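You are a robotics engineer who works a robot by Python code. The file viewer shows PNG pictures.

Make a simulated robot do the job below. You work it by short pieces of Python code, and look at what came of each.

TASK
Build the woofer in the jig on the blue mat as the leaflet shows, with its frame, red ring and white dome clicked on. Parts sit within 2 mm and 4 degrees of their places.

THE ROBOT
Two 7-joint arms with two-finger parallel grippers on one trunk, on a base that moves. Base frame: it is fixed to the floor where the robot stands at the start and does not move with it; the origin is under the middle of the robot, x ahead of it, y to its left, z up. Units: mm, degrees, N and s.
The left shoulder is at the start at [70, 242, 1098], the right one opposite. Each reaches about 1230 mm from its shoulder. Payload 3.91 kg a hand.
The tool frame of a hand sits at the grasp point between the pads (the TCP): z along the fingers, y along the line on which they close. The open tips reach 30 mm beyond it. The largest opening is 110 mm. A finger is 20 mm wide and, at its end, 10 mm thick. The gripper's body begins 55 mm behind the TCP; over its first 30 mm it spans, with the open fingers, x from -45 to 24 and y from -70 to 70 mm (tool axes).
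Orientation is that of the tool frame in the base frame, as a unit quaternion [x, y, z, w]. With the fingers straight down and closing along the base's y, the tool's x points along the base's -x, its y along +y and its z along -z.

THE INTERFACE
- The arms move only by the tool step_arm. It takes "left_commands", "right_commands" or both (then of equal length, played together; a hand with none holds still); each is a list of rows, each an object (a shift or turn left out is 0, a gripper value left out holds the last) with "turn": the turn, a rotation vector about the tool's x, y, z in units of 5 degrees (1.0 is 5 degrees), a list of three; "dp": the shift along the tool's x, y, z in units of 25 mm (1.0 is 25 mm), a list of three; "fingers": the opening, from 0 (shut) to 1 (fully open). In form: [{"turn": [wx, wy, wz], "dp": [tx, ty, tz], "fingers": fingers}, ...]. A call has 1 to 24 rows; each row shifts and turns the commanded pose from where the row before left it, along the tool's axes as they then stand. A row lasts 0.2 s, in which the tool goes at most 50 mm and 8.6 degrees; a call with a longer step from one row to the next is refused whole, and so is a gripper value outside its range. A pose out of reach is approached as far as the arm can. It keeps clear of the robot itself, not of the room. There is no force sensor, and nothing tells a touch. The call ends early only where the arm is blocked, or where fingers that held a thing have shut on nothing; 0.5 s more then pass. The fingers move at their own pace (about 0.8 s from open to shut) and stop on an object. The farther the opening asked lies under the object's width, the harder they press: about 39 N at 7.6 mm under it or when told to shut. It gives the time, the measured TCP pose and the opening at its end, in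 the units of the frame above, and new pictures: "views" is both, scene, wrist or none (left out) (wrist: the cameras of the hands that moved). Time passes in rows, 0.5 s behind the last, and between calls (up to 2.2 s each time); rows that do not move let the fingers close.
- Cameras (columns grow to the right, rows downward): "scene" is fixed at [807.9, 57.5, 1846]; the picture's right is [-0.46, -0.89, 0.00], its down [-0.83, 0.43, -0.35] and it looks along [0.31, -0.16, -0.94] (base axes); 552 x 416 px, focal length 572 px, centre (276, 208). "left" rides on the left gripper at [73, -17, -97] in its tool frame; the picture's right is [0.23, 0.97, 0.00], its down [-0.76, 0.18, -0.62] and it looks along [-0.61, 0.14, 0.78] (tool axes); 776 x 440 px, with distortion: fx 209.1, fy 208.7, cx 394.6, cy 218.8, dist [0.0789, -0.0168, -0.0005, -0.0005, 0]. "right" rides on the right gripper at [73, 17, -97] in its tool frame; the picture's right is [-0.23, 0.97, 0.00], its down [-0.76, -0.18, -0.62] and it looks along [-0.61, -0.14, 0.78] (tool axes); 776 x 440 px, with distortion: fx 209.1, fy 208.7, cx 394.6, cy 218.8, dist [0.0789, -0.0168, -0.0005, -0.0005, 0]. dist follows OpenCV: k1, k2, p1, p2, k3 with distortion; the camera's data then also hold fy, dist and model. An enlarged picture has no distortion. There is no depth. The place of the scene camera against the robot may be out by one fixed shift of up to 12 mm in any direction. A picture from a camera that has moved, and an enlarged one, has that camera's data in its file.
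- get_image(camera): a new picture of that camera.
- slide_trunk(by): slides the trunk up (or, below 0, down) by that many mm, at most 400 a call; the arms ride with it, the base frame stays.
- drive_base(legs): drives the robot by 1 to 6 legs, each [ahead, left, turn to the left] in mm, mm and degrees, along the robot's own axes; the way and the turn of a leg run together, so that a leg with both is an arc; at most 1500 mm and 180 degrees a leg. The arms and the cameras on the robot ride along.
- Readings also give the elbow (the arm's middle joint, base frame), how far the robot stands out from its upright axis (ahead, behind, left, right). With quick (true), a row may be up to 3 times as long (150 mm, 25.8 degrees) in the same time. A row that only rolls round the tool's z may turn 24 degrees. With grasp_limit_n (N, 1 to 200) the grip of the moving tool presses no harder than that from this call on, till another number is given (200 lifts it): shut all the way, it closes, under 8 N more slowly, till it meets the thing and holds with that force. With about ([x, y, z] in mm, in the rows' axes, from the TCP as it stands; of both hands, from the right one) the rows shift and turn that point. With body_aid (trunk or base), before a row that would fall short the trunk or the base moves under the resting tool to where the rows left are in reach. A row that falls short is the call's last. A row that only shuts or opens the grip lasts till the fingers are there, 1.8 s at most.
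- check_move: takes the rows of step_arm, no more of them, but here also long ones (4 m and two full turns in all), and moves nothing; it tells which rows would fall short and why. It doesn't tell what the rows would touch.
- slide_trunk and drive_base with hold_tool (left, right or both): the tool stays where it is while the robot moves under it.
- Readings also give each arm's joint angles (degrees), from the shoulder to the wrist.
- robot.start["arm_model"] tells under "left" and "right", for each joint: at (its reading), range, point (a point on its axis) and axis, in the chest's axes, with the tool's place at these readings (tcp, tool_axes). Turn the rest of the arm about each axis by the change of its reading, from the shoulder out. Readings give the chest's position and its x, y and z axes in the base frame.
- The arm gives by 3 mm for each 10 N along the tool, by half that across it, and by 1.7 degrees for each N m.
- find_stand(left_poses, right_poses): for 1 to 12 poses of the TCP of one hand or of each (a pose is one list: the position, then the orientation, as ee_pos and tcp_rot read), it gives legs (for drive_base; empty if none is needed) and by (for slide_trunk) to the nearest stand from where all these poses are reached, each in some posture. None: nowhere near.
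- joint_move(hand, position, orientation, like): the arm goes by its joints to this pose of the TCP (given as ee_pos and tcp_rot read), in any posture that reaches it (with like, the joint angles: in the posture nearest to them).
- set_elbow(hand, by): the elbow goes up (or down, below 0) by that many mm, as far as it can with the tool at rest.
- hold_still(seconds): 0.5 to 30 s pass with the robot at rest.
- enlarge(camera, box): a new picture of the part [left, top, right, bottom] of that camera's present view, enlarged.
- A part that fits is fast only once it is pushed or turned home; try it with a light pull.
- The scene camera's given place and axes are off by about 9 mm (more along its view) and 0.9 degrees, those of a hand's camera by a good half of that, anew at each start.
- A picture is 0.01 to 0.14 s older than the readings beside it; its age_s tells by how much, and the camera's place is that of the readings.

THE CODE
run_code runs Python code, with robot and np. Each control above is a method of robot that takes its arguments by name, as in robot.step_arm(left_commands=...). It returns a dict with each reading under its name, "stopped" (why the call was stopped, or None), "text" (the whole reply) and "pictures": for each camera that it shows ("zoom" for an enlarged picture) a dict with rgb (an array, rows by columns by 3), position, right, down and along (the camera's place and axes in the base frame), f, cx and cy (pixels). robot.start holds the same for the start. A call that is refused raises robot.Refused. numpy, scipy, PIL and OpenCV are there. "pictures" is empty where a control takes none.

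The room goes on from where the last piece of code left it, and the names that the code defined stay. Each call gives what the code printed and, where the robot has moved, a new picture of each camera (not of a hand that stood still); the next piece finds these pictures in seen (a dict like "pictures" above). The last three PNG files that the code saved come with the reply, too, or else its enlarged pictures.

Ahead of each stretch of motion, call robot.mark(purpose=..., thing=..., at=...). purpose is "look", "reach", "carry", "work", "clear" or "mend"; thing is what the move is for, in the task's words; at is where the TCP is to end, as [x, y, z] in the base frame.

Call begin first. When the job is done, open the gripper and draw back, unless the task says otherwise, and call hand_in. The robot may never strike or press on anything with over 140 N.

Request:
begin()

```text
The code runs in /workdir/runs/start0.
clock: 0.0
left_ee_pos: [731.8, 250.3, 1122.6]
left_tcp_rot: [0.0, 1.0, 0.001, -0.001]
left_width: 110.2
left_joint angles: [88.0, 47.4, -62.4, 105.8, 95.8, -115.3, 59.3]
left_elbow: [462.1, 617.1, 1104.0]
right_ee_pos: [652.1, -351.3, 1085.9]
right_tcp_rot: [0.0, 1.0, 0.0, -0.001]
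right_width: 110.2
right_joint angles: [79.0, 61.1, -54.5, 116.9, -83.2, 115.2, -124.4]
right_elbow: [359.4, -701.7, 1060.0]
trunk travel left (down, up): [-543.0, 397.0]
robot x, y, heading: [-0.9, 1.9, -0.2]
stands out: [796.0, 270.0, 714.0, 798.0]
chest position: [10.1, -2.2, 1098.2]
chest axes: [[1.0, 0.0, -0.0091], [0.0, 1.0, 0.0008], [0.0091, -0.0008, 1.0]]
at 0 s; pictures: scene, right, left
```

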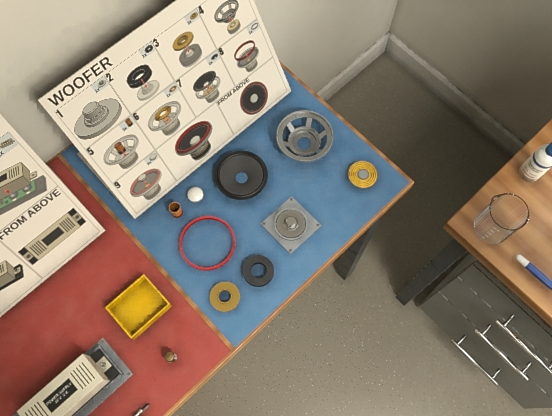

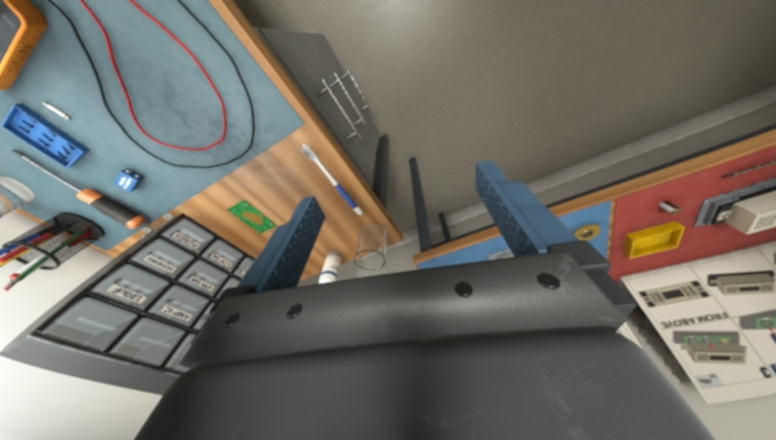

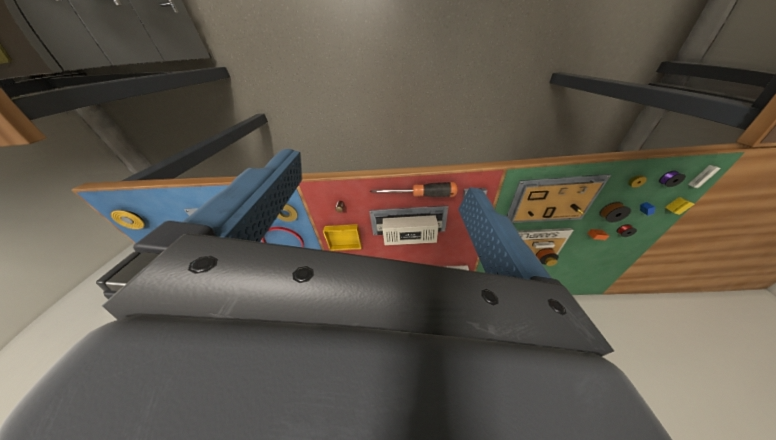

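```python
from PIL import Image
print(robot.start.keys())
print(robot.start['arm_model'])
def save(p,name,scale=1):
    im=Image.fromarray(p['rgb']); 
    if scale!=1: im=im.resize((int(im.width*scale),int(im.height*scale)),Image.LANCZOS)
    im.save(name)
r=robot.enlarge(camera='scene',box=[30,0,300,220])
print(r['text']); z=r['pictures']['zoom']; print({k:v for k,v in z.items() if k!='rgb'}, z['rgb'].shape)
save(z,'a.png',2)
r=robot.enlarge(camera='scene',box=[150,90,410,330]); z=r['pictures']['zoom'];save(z,'b.png',2)
```

```text
dict_keys(['stopped', 'text', 'clock', 'left_ee_pos', 'left_tcp_rot', 'left_width', 'left_joint angles', 'left_elbow', 'right_ee_pos', 'right_tcp_rot', 'right_width', 'right_joint angles', 'right_elbow', 'trunk travel left (down, up)', 'robot x, y, heading', 'stands out', 'chest position', 'chest axes', 'pictures', 'arm_model'])
{'left': {'at': [88.04, 47.42, -62.35, 105.79, 95.76, -115.32, 59.27], 'range': [[-66.0, 170.0], [-23.0, 147.0], [-147.0, 147.0], [2.0, 144.0], [-164.0, 164.0], [-115.0, 115.0], [-172.0, 172.0]], 'point': [[60.0, 156.7, 1.2], [60.0, 243.3, 1.1], [169.8, 362.8, -1.7], [450.5, 619.3, 8.2], [554.0, 515.4, 81.7], [708.3, 251.7, 229.6], [709.2, 251.7, 174.6]], 'axis': [[0.0, -1.0, 0.0008], [0.0252, 0.0008, 0.9997], [-0.6764, -0.7363, 0.0176], [0.3192, -0.3146, -0.8939], [-0.4546, 0.7768, -0.4358], [-0.8593, -0.5112, -0.0147], [-0.0172, 0.0002, 0.9999]], 'slides': [False, False, False, False, False, False, False], 'tcp': [711.6, 251.7, 39.7], 'tool_axes': [[-0.9999, -0.0002, -0.0172], [-0.0002, 1.0, -0.0002], [0.0172, -0.0002, -0.9999]]}, 'right': {'at': [79.03, 61.05, -54.48, 116.87, -83.16, 115.2, -124.38], 'range': [[-66.0, 170.0], [-23.0, 147.0], [-147.0, 147.0], [2.0, 144.0], [-164.0, 164.0], [-115.0, 115.0], [-172.0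, 172.0]], 'point': [[60.0, -155.0, 1.4], [60.0, -241.7, 1.5], [137.2, -383.6, -12.7], [347.3, -700.3, -29.2], [457.1, -603.3, 44.6], [628.0, -349.6, 191.8], [629.0, -349.7, 136.8]], 'axis': [[0.0, -1.0, 0.0008], [-0.1813, -0.0007, -0.9834], [0.476, -0.8751, -0.0871], [-0.3524, -0.2806, 0.8928], [0.5036, 0.7472, 0.4336], [-0.8251, 0.5647, -0.0148], [0.0172, -0.0011, -0.9999]], 'slides': [False, False, False, False, False, False, False], 'tcp': [631.3, -349.9, 1.8], 'tool_axes': [[-0.9999, 0.0, -0.0172], [0.0001, 1.0, -0.0011], [0.0172, -0.0011, -0.9999]]}}
1.89 times; it has an f, cx and cy of its own
{'position': array([ 807.9,   57.5, 1846. ]), 'right': array([-0.4617, -0.8871,  0.    ]), 'down': array([-0.8294,  0.4316, -0.3547]), 'along': array([ 0.3147, -0.1638, -0.935 ]), 'f': 1080.6, 'cx': 485.9, 'cy': 393.3, 'age_s': 0.117} (416, 552, 3)
at 0 s; pictures: a.png, b.png
```

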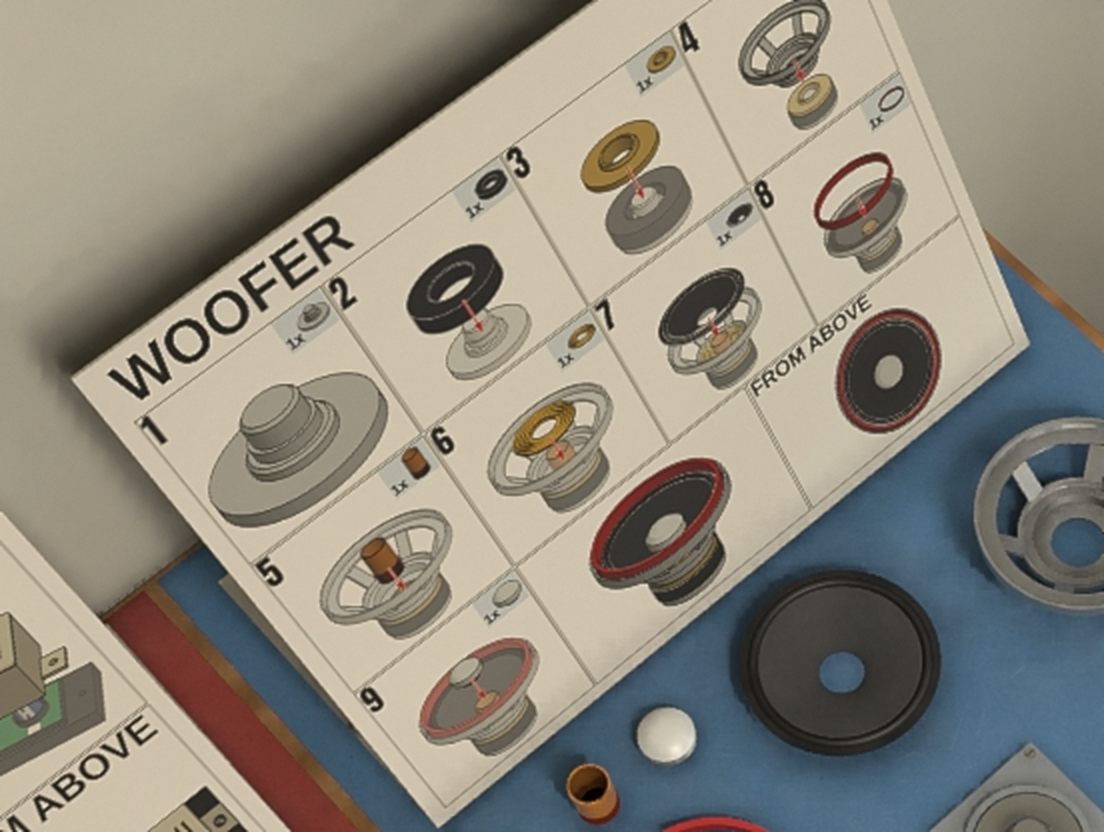

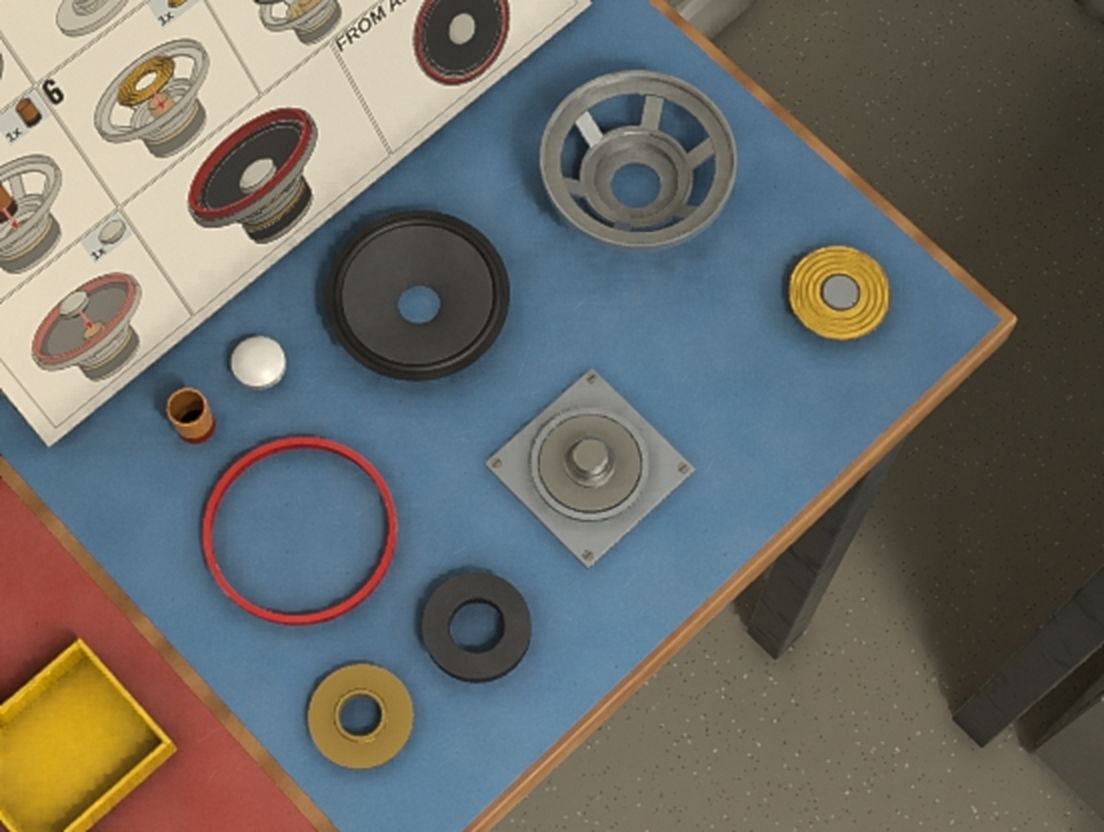

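```python
def zoom(cam,box):
    return robot.enlarge(camera=cam,box=box)['pictures']['zoom']
def mont(ps,name,cols=2,scale=1):
    h=max(p['rgb'].shape[0] for p in ps); w=max(p['rgb'].shape[1] for p in ps)
    rows=(len(ps)+cols-1)//cols
    M=np.zeros((rows*h,cols*w,3),np.uint8)
    for i,p in enumerate(ps):
        a=p['rgb']; M[(i//cols)*h:(i//cols)*h+a.shape[0],(i%cols)*w:(i%cols)*w+a.shape[1]]=a
    im=Image.fromarray(M)
    if scale!=1: im=im.resize((int(im.width*scale),int(im.height*scale)),Image.LANCZOS)
    im.save(name)
def zc(cam,c,w=92):
    h=w*416/552 if cam=='scene' else w*440/776
    return zoom(cam,[c[0]-w/2,c[1]-h/2,c[0]+w/2,c[1]+h/2])
mont([zc('scene',c) for c in [(97,112),(140,76),(187,45),(225,35)]],'a.png',scale=1.3)
mont([zc('scene',c) for c in [(122,145),(165,115),(208,84),(247,52)]],'b.png',scale=1.3)
mont([zc('scene',c) for c in [(145,178),(195,140),(250,98)]],'c.png',scale=1.3)
```

```text
at 0 s; pictures: a.png, b.png, c.png
```

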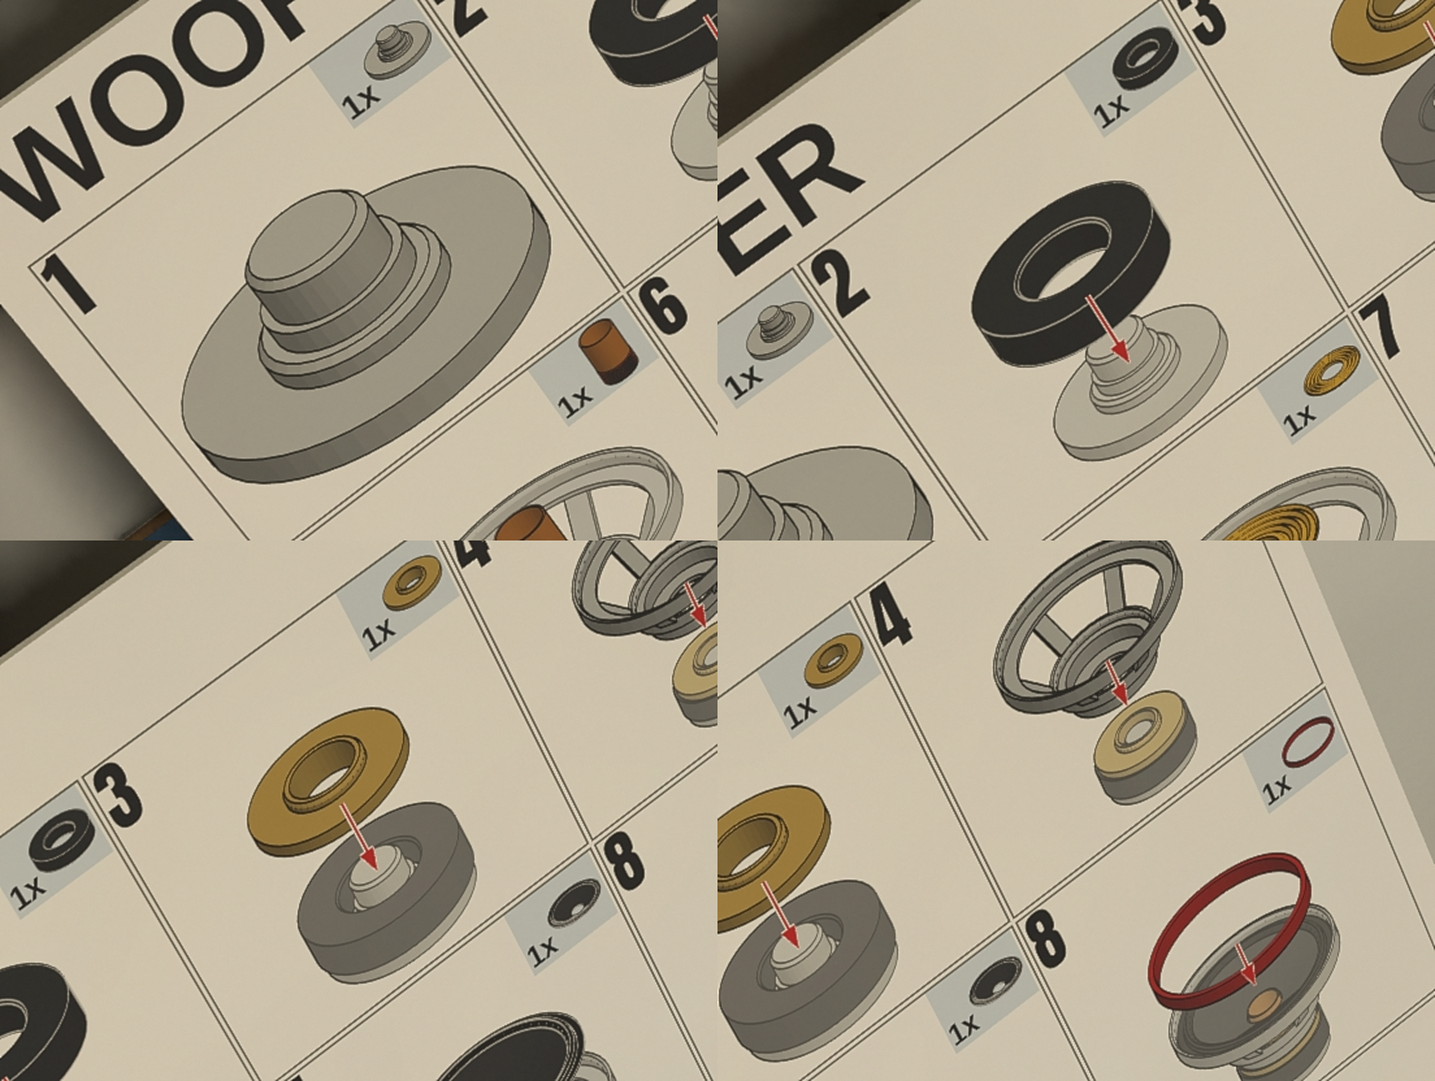

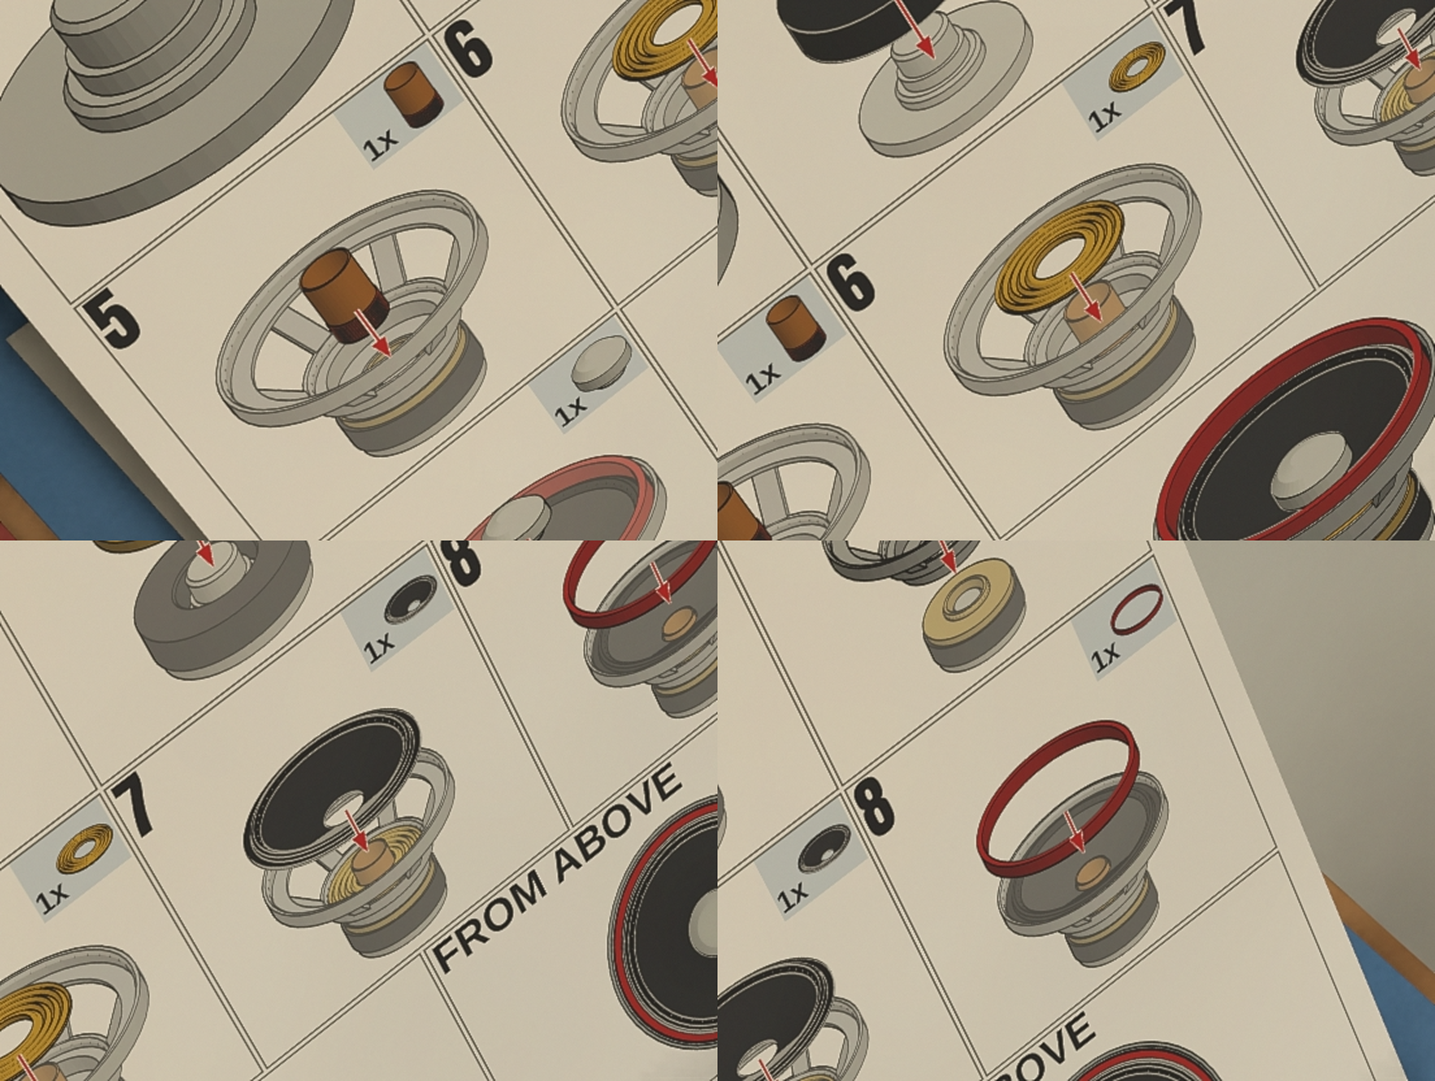

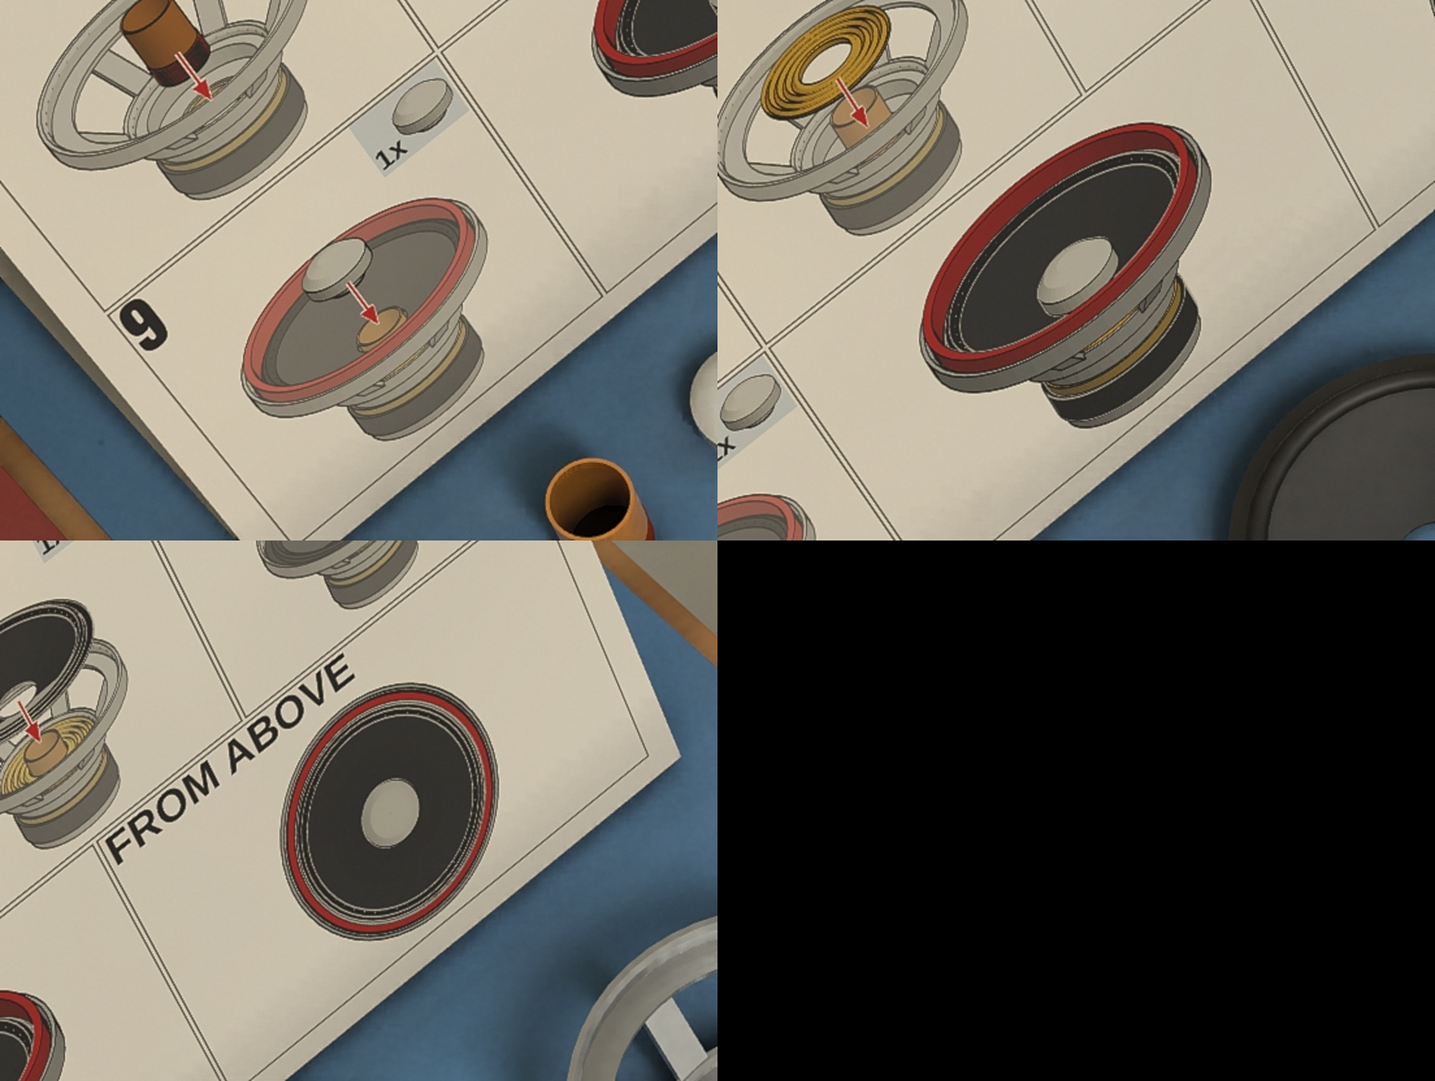

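```python
SC={'jig':(290,222),'magnet':(257,270),'plate':(224,296),'frame':(304,136),'coil':(175,209),'spider':(362,174),'cone':(241,175),'ring':(207,243),'dome':(195,194)}
ZS={k:zc('scene',c) for k,c in SC.items()}
mont([ZS[k] for k in ['jig','magnet','plate','frame']],'a.png',scale=1.4)
mont([ZS[k] for k in ['coil','spider','cone','ring']],'b.png',scale=1.4)
for k,z in ZS.items(): print(k,z['f'],z['cx'],z['cy'])
```

```text
jig 3425.6 192.1 124.1
magnet 3425.6 389.9 -163.6
plate 3425.6 587.7 -319.5
frame 3425.6 108.2 639.6
coil 3425.6 881.4 202.0
spider 3425.6 -239.5 411.8
cone 3425.6 485.8 405.8
ring 3425.6 689.6 -1.8
dome 3425.6 761.5 291.9
at 0 s; pictures: a.png, b.png
```

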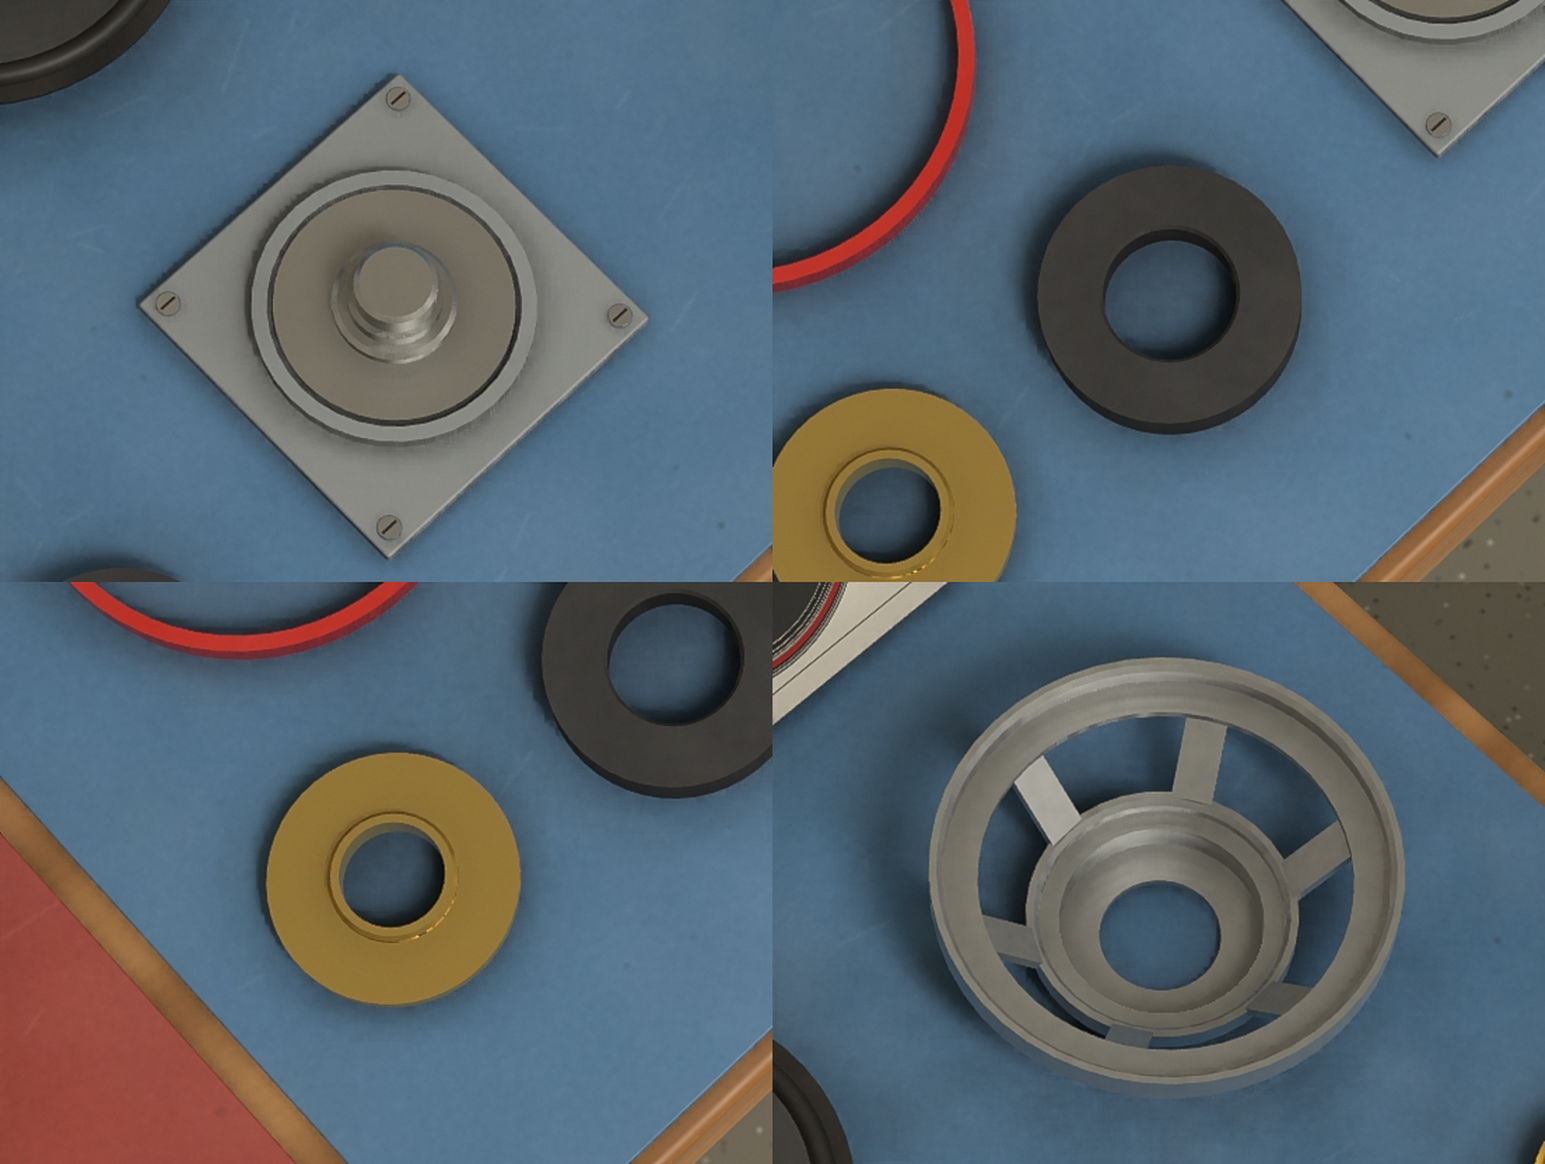

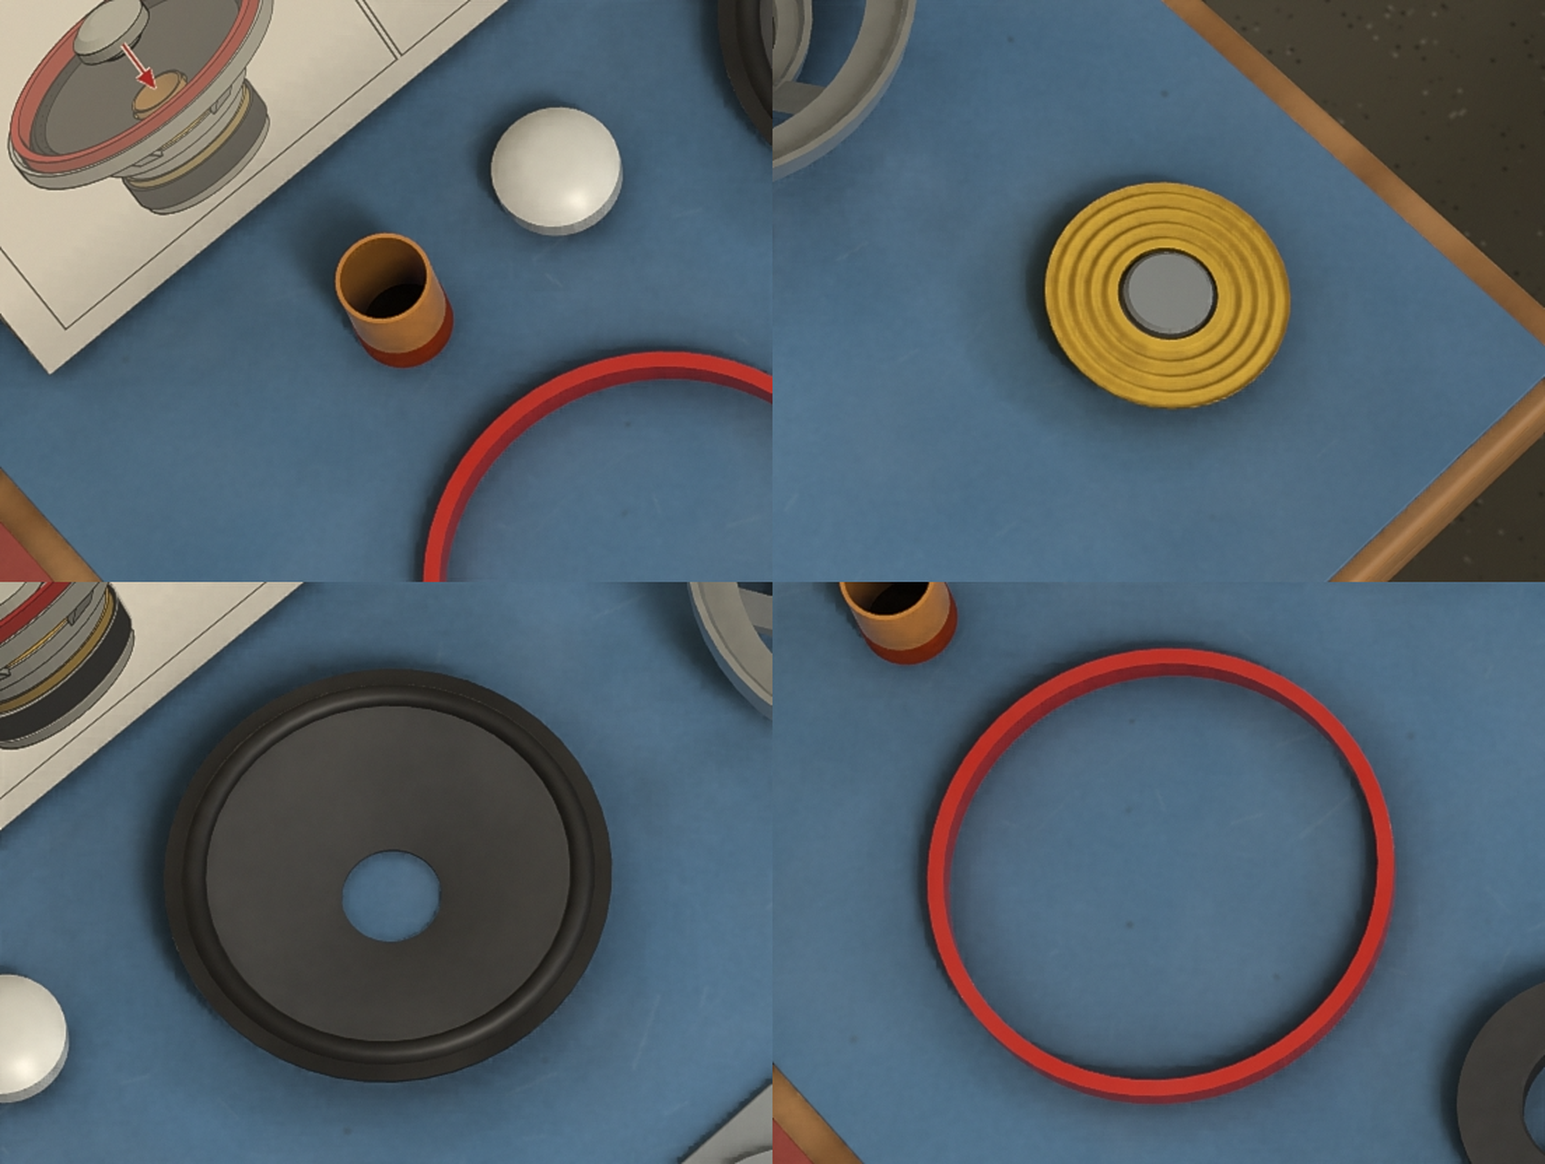

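```python
S0=robot.start['pictures']
for k,p in S0.items(): print(k,{a:b for a,b in p.items() if a!='rgb'})
zl1=zoom('left',[60,160,220,250]); zl2=zoom('left',[240,170,400,260]); zr1=zoom('right',[400,190,640,326]); zr2=zoom('right',[540,180,700,270])
for z in (zl1,zl2,zr1,zr2): print({a:b for a,b in z.items() if a!='rgb'},z['rgb'].shape)
mont([zl1,zl2,zr1,zr2],'a.png')
```

```text
scene {'position': array([ 807.9,   57.5, 1846. ]), 'right': array([-0.4617, -0.8871,  0.    ]), 'down': array([-0.8294,  0.4316, -0.3547]), 'along': array([ 0.3147, -0.1638, -0.935 ]), 'f': 571.5, 'cx': 276.0, 'cy': 208.0, 'age_s': 0.117}
right {'position': array([ 578.7, -334.6, 1181.7]), 'right': array([0.2275, 0.9737, 0.001 ]), 'down': array([ 0.7623, -0.1789,  0.6221]), 'along': array([ 0.6059, -0.1407, -0.783 ]), 'f': 209.1, 'cx': 394.6, 'cy': 218.8, 'fy': 208.7, 'dist': array([ 0.0789, -0.0168, -0.0005, -0.0005,  0.    ]), 'model': 'radial', 'age_s': 0.124}
left {'position': array([ 659. ,  234.7, 1221.8]), 'right': array([-0.2274,  0.9738,  0.0027]), 'down': array([0.7619, 0.1762, 0.6234]), 'along': array([ 0.6065,  0.1438, -0.782 ]), 'f': 209.1, 'cx': 394.6, 'cy': 218.8, 'fy': 208.7, 'dist': array([ 0.0789, -0.0168, -0.0005, -0.0005,  0.    ]), 'model': 'radial', 'age_s': 0.106}
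{'position': array([ 659. ,  234.7, 1221.8]), 'right': array([-0.2274,  0.9738,  0.0027]), 'down': array([0.7619, 0.1762, 0.6234]), 'along': array([ 0.6065,  0.1438, -0.782 ]), 'f': 1074.9, 'cx': 1601.7, 'cy': 288.2, 'age_s': 0.106} (443, 776, 3)
{'position': array([ 659. ,  234.7, 1221.8]), 'right': array([-0.2274,  0.9738,  0.0027]), 'down': array([0.7619, 0.1762, 0.6234]), 'along': array([ 0.6065,  0.1438, -0.782 ]), 'f': 1030.9, 'cx': 742.1, 'cy': 239.7, 'age_s': 0.106} (443, 776, 3)
{'position': array([ 578.7, -334.6, 1181.7]), 'right': array([0.2275, 0.9737, 0.001 ]), 'down': array([ 0.7623, -0.1789,  0.6221]), 'along': array([ 0.6059, -0.1407, -0.783 ]), 'f': 689.1, 'cx': 1.2, 'cy': 95.0, 'age_s': 0.124} (443, 776, 3)
{'position': array([ 578.7, -334.6, 1181.7]), 'right': array([0.2275, 0.9737, 0.001 ]), 'down': array([ 0.7623, -0.1789,  0.6221]), 'along': array([ 0.6059, -0.1407, -0.783 ]), 'f': 1061.6, 'cx': -682.9, 'cy': 190.5, 'age_s': 0.124} (443, 776, 3)
at 0 s; pictures: a.png
```

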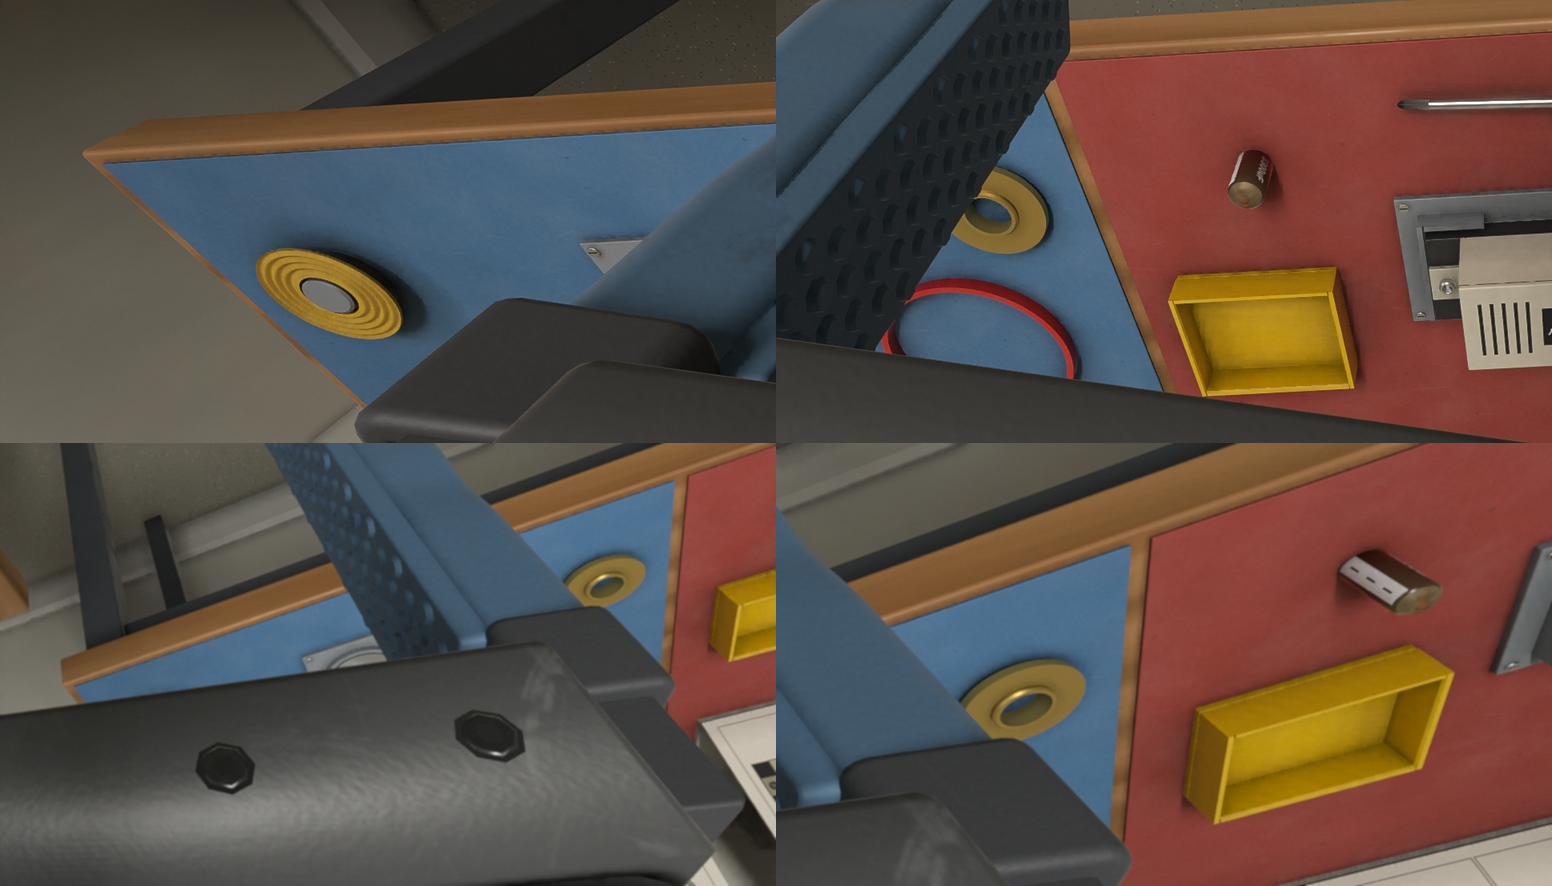

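```python
import cv2
from scipy.spatial.transform import Rotation as Rot
from scipy.optimize import least_squares
def ray(p,uv):
    u,v=uv
    if 'dist' in p:
        K=np.array([[p['f'],0,p['cx']],[0,p['fy'],p['cy']],[0,0,1]])
        x,y=cv2.undistortPointsIter(np.array([[[u,v]]],float),K,np.array(p['dist'],float),None,None,(3,100,1e-10))[0,0]
    else:
        x=(u-p['cx'])/p['f']; y=(v-p['cy'])/p['f']
    d=x*np.array(p['right'])+y*np.array(p['down'])+np.array(p['along'])
    return np.array(p['position'],float),d/np.linalg.norm(d)
def tri(obs):
    A=np.zeros((3,3));b=np.zeros(3);rs=[ray(p,uv) for p,uv in obs]
    for o,d in rs:
        M=np.eye(3)-np.outer(d,d);A+=M;b+=M@o
    X=np.linalg.solve(A,b)
    return X,[np.linalg.norm(np.cross(X-o,d)) for o,d in rs]
def onz(p,uv,z):
    o,d=ray(p,uv); return o+d*(z-o[2])/d[2]
def proj(p,X):
    X=np.atleast_2d(X)-np.array(p['position'])
    z=X@np.array(p['along']);x=X@np.array(p['right'])/z;y=X@np.array(p['down'])/z
    if 'dist' in p:
        k1,k2,p1,p2,k3=p['dist'];r2=x*x+y*y;s=1+k1*r2+k2*r2*r2+k3*r2**3
        xd=x*s+2*p1*x*y+p2*(r2+2*x*x);yd=y*s+p1*(r2+2*y*y)+2*p2*x*y
        return np.c_[xd*p['f']+p['cx'],yd*p['fy']+p['cy']]
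    return np.c_[x*p['f']+p['cx'],y*p['f']+p['cy']]
np.set_printoptions(precision=2,suppress=True)
print('spider',tri([(ZS['spider'],((1170-773)/1.4,293/1.4)),(zl1,(327,296))]))
print('screw',tri([(ZS['jig'],(620/1.4,315/1.4)),(zl1,(594,252)),(zr1,(311,660-443))]))
print('screw hands',tri([(zl1,(594,252)),(zr1,(311,660-443))]))
print('plate',tri([(ZS['plate'],(394/1.4,(876-582)/1.4)),(zl2,(989-776,213)),(zr2,(1028-776,708-443))]))
print('plate hands',tri([(zl2,(989-776,213)),(zr2,(1028-776,708-443))]))
print('matcorner',tri([(S0['scene'],(409,182.5)),(zl1,(105,164))]))
print('matcorner2',tri([(S0['scene'],(234,348)),(zr2,(1131-776,545-443))]))
```

```text
spider (array([1143.96, -317.67,  793.75]), [np.float64(1.984673855400994), np.float64(1.9846738554010013)])
screw (array([1089.23, -181.68,  783.66]), [np.float64(7.293596369118452), np.float64(3.8097574069547337), np.float64(9.437701284448968)])
screw hands (array([1079.81, -178.46,  788.14]), [np.float64(4.797471938133622), np.float64(4.797471938133357)])
plate (array([1045.52,   40.13,  785.24]), [np.float64(6.523599596820169), np.float64(3.2454237936065344), np.float64(6.018414661516545)])
plate hands (array([1037.65,   40.31,  789.33]), [np.float64(1.4145198653470104), np.float64(1.414519865346804)])
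matcorner (array([1088.38, -394.5 ,  782.82]), [np.float64(2.5241134193223975), np.float64(2.524113419322634)])
matcorner2 (array([957.06,  67.69, 773.39]), [np.float64(4.416831147957524), np.float64(4.416831147957202)])
at 0 s; pictures: none, as the robot has not moved
```

```python
def circ(k,off,l,r,z):
    a=onz(ZS[k],((l[0]-off[0])/1.4,(l[1]-off[1])/1.4),z);b=onz(ZS[k],((r[0]-off[0])/1.4,(r[1]-off[1])/1.4),z)
    print(k,(a+b)/2,'D',round(np.linalg.norm(a-b),1))
T=778
circ('jig',(0,0),(251,305),(537,305),T+10)
circ('jig',(0,0),(272,305),(516,305),T+12)
circ('jig',(0,0),(353,283),(438,283),T+40)
circ('magnet',(773,0),(1038,295),(1301,295),T+15)
circ('magnet',(773,0),(1103,295),(1240,295),T+15)
circ('plate',(0,582),(267,878),(521,878),T+5)
circ('plate',(0,582),(330,876),(459,876),T+10)
circ('plate',(0,582),(340,876),(447,876),T+10)
circ('frame',(773,582),(929,870),(1405,870),T+45)
circ('frame',(773,582),(1100,935),(1221,935),T+2)
circ('frame',(773,582),(1027,912),(1298,912),T+20)
circ('coil',(0,0),(335,278),(431,278),T+45)
circ('coil',(0,0),(491,167),(622,167),T+15)
circ('spider',(773,0),(1045,295),(1290,295),T+15)
circ('spider',(773,0),(1119,295),(1218,295),T+15)
circ('cone',(0,582),(165,875),(612,875),T+25)
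circ('cone',(0,582),(342,896),(440,896),T+1)
circ('ring',(773,582),(927,872),(1394,872),T+12)
circ('ring',(773,582),(944,872),(1378,872),T+12)
for uv in [(135,218),(291,92),(409,182),(234,348),(447,227),(552,135),(552,327),(336,272),(400,297),(106,232)]:
    print(uv,onz(S0['scene'],uv,T), onz(S0['scene'],uv,0))
```

```text
jig [1121.43 -138.62  788.  ] D 66.8
jig [1120.84 -138.25  790.  ] D 56.9
jig [1117.06 -135.85  818.  ] D 19.3
magnet [1065.76  -38.76  793.  ] D 59.3
magnet [1065.55  -39.16  793.  ] D 30.9
plate [1052.11   38.61  783.  ] D 56.9
plate [1051.31   38.4   788.  ] D 28.8
plate [1051.42   38.6   788.  ] D 23.8
frame [1263.5  -245.15  823.  ] D 114.1
frame [1267.46 -247.78  780.  ] D 30.1
frame [1265.   -246.06  798.  ] D 66.3
coil [1242.93   50.03  823.  ] D 21.9
coil [1262.48    1.91  793.  ] D 31.0
spider [1145.54 -315.85  793.  ] D 58.8
spider [1145.43 -316.06  793.  ] D 23.8
cone [1253.03  -96.01  803.  ] D 106.3
cone [1257.99  -97.61  779.  ] D 23.8
ring [1160.86   23.75  790.  ] D 107.5
ring [1160.81   23.65  790.  ] D 99.9
(135, 218) [1277.78  128.55  778.  ] [1620.07  180.31    0.  ]
(291, 92) [1390.69 -282.44  778.  ] [1815.23 -530.07    0.  ]
(409, 182) [1092.65 -395.66  778.  ] [1300.08 -725.77    0.  ]
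(234, 348) [959.92  64.94 778.  ] [1070.65   70.37    0.  ]
(447, 227) [ 975.95 -410.5   778.  ] [1098.37 -751.41    0.  ]
(552, 135) [1045.19 -719.58  778.  ] [ 1218.04 -1285.66    -0.  ]
(552, 327) [ 722.18 -474.3   778.  ] [ 659.73 -861.69    0.  ]
(336, 272) [ 997.84 -171.06  778.  ] [1136.2  -337.56    0.  ]
(400, 297) [ 899.96 -254.26  778.  ] [ 967.03 -481.37    0.  ]
(106, 232) [1276.98  190.4   778.  ] [1618.69  287.21    0.  ]
at 0 s; pictures: none, as the robot has not moved
```

```python
for n,uv in dict(corner=(403,240),cabL=(183,214),cabR=(252,255),cup=(80,232),bottle=(333,255),beaker=(372,235),matc=(304,124),edge=(215,0)).items():
    print(n,onz(S0['right'],uv,778))
print('corner',tri([(S0['scene'],(446,227)),(S0['right'],(403,240))]))
for z in (850,900,950,1000): print('cab top',z,onz(S0['right'],(33,333),z),onz(S0['right'],(2,355),z))
q=[0,1,0,0]
print(robot.find_stand(left_poses=[[1121,-138,820]+q,[1243,50,820]+q,[1052,38,810]+q,[1262,2,810]+q,[1121,-138,960]+q],right_poses=[[1121,-138,830]+q,[1264,-300,840]+q,[1145,-316,810]+q,[1254,-96,820]+q,[1121,-138,960]+q])['text'])
z=zoom('right',[0,140,440,400]); save(z,'a.png',1.5)
z=zoom('scene',[380,100,552,416]); save(z,'b.png',1.5)
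```

```text
corner [ 967.03 -401.77  778.  ]
cabL [ 767.27 -874.89  778.  ]
cabR [ 925.83 -817.95  778.  ]
cup [  760.71 -1140.97   778.  ]
bottle [ 978.98 -606.62  778.  ]
beaker [ 930.52 -477.24  778.  ]
matc [ 644.82 -514.64  778.  ]
edge [ 488.07 -549.89  778.  ]
corner (array([ 976.31, -406.95,  771.54]), [np.float64(4.418213024806068), np.float64(4.4182130248062474)])
cab top 850 [ 1020.9  -1581.32   850.  ] [ 1128.58 -1927.6    850.  ]
cab top 900 [  954.25 -1393.39   900.  ] [ 1045.69 -1687.47   900.  ]
cab top 950 [  887.59 -1205.46   950.  ] [  962.81 -1447.35   950.  ]
cab top 1000 [  820.93 -1017.53  1000.  ] [  879.92 -1207.22  1000.  ]
legs: [[375.0, -75.0, 0.0]]
by: 0.0
at 0 s; pictures: scene, a.png, b.png
```

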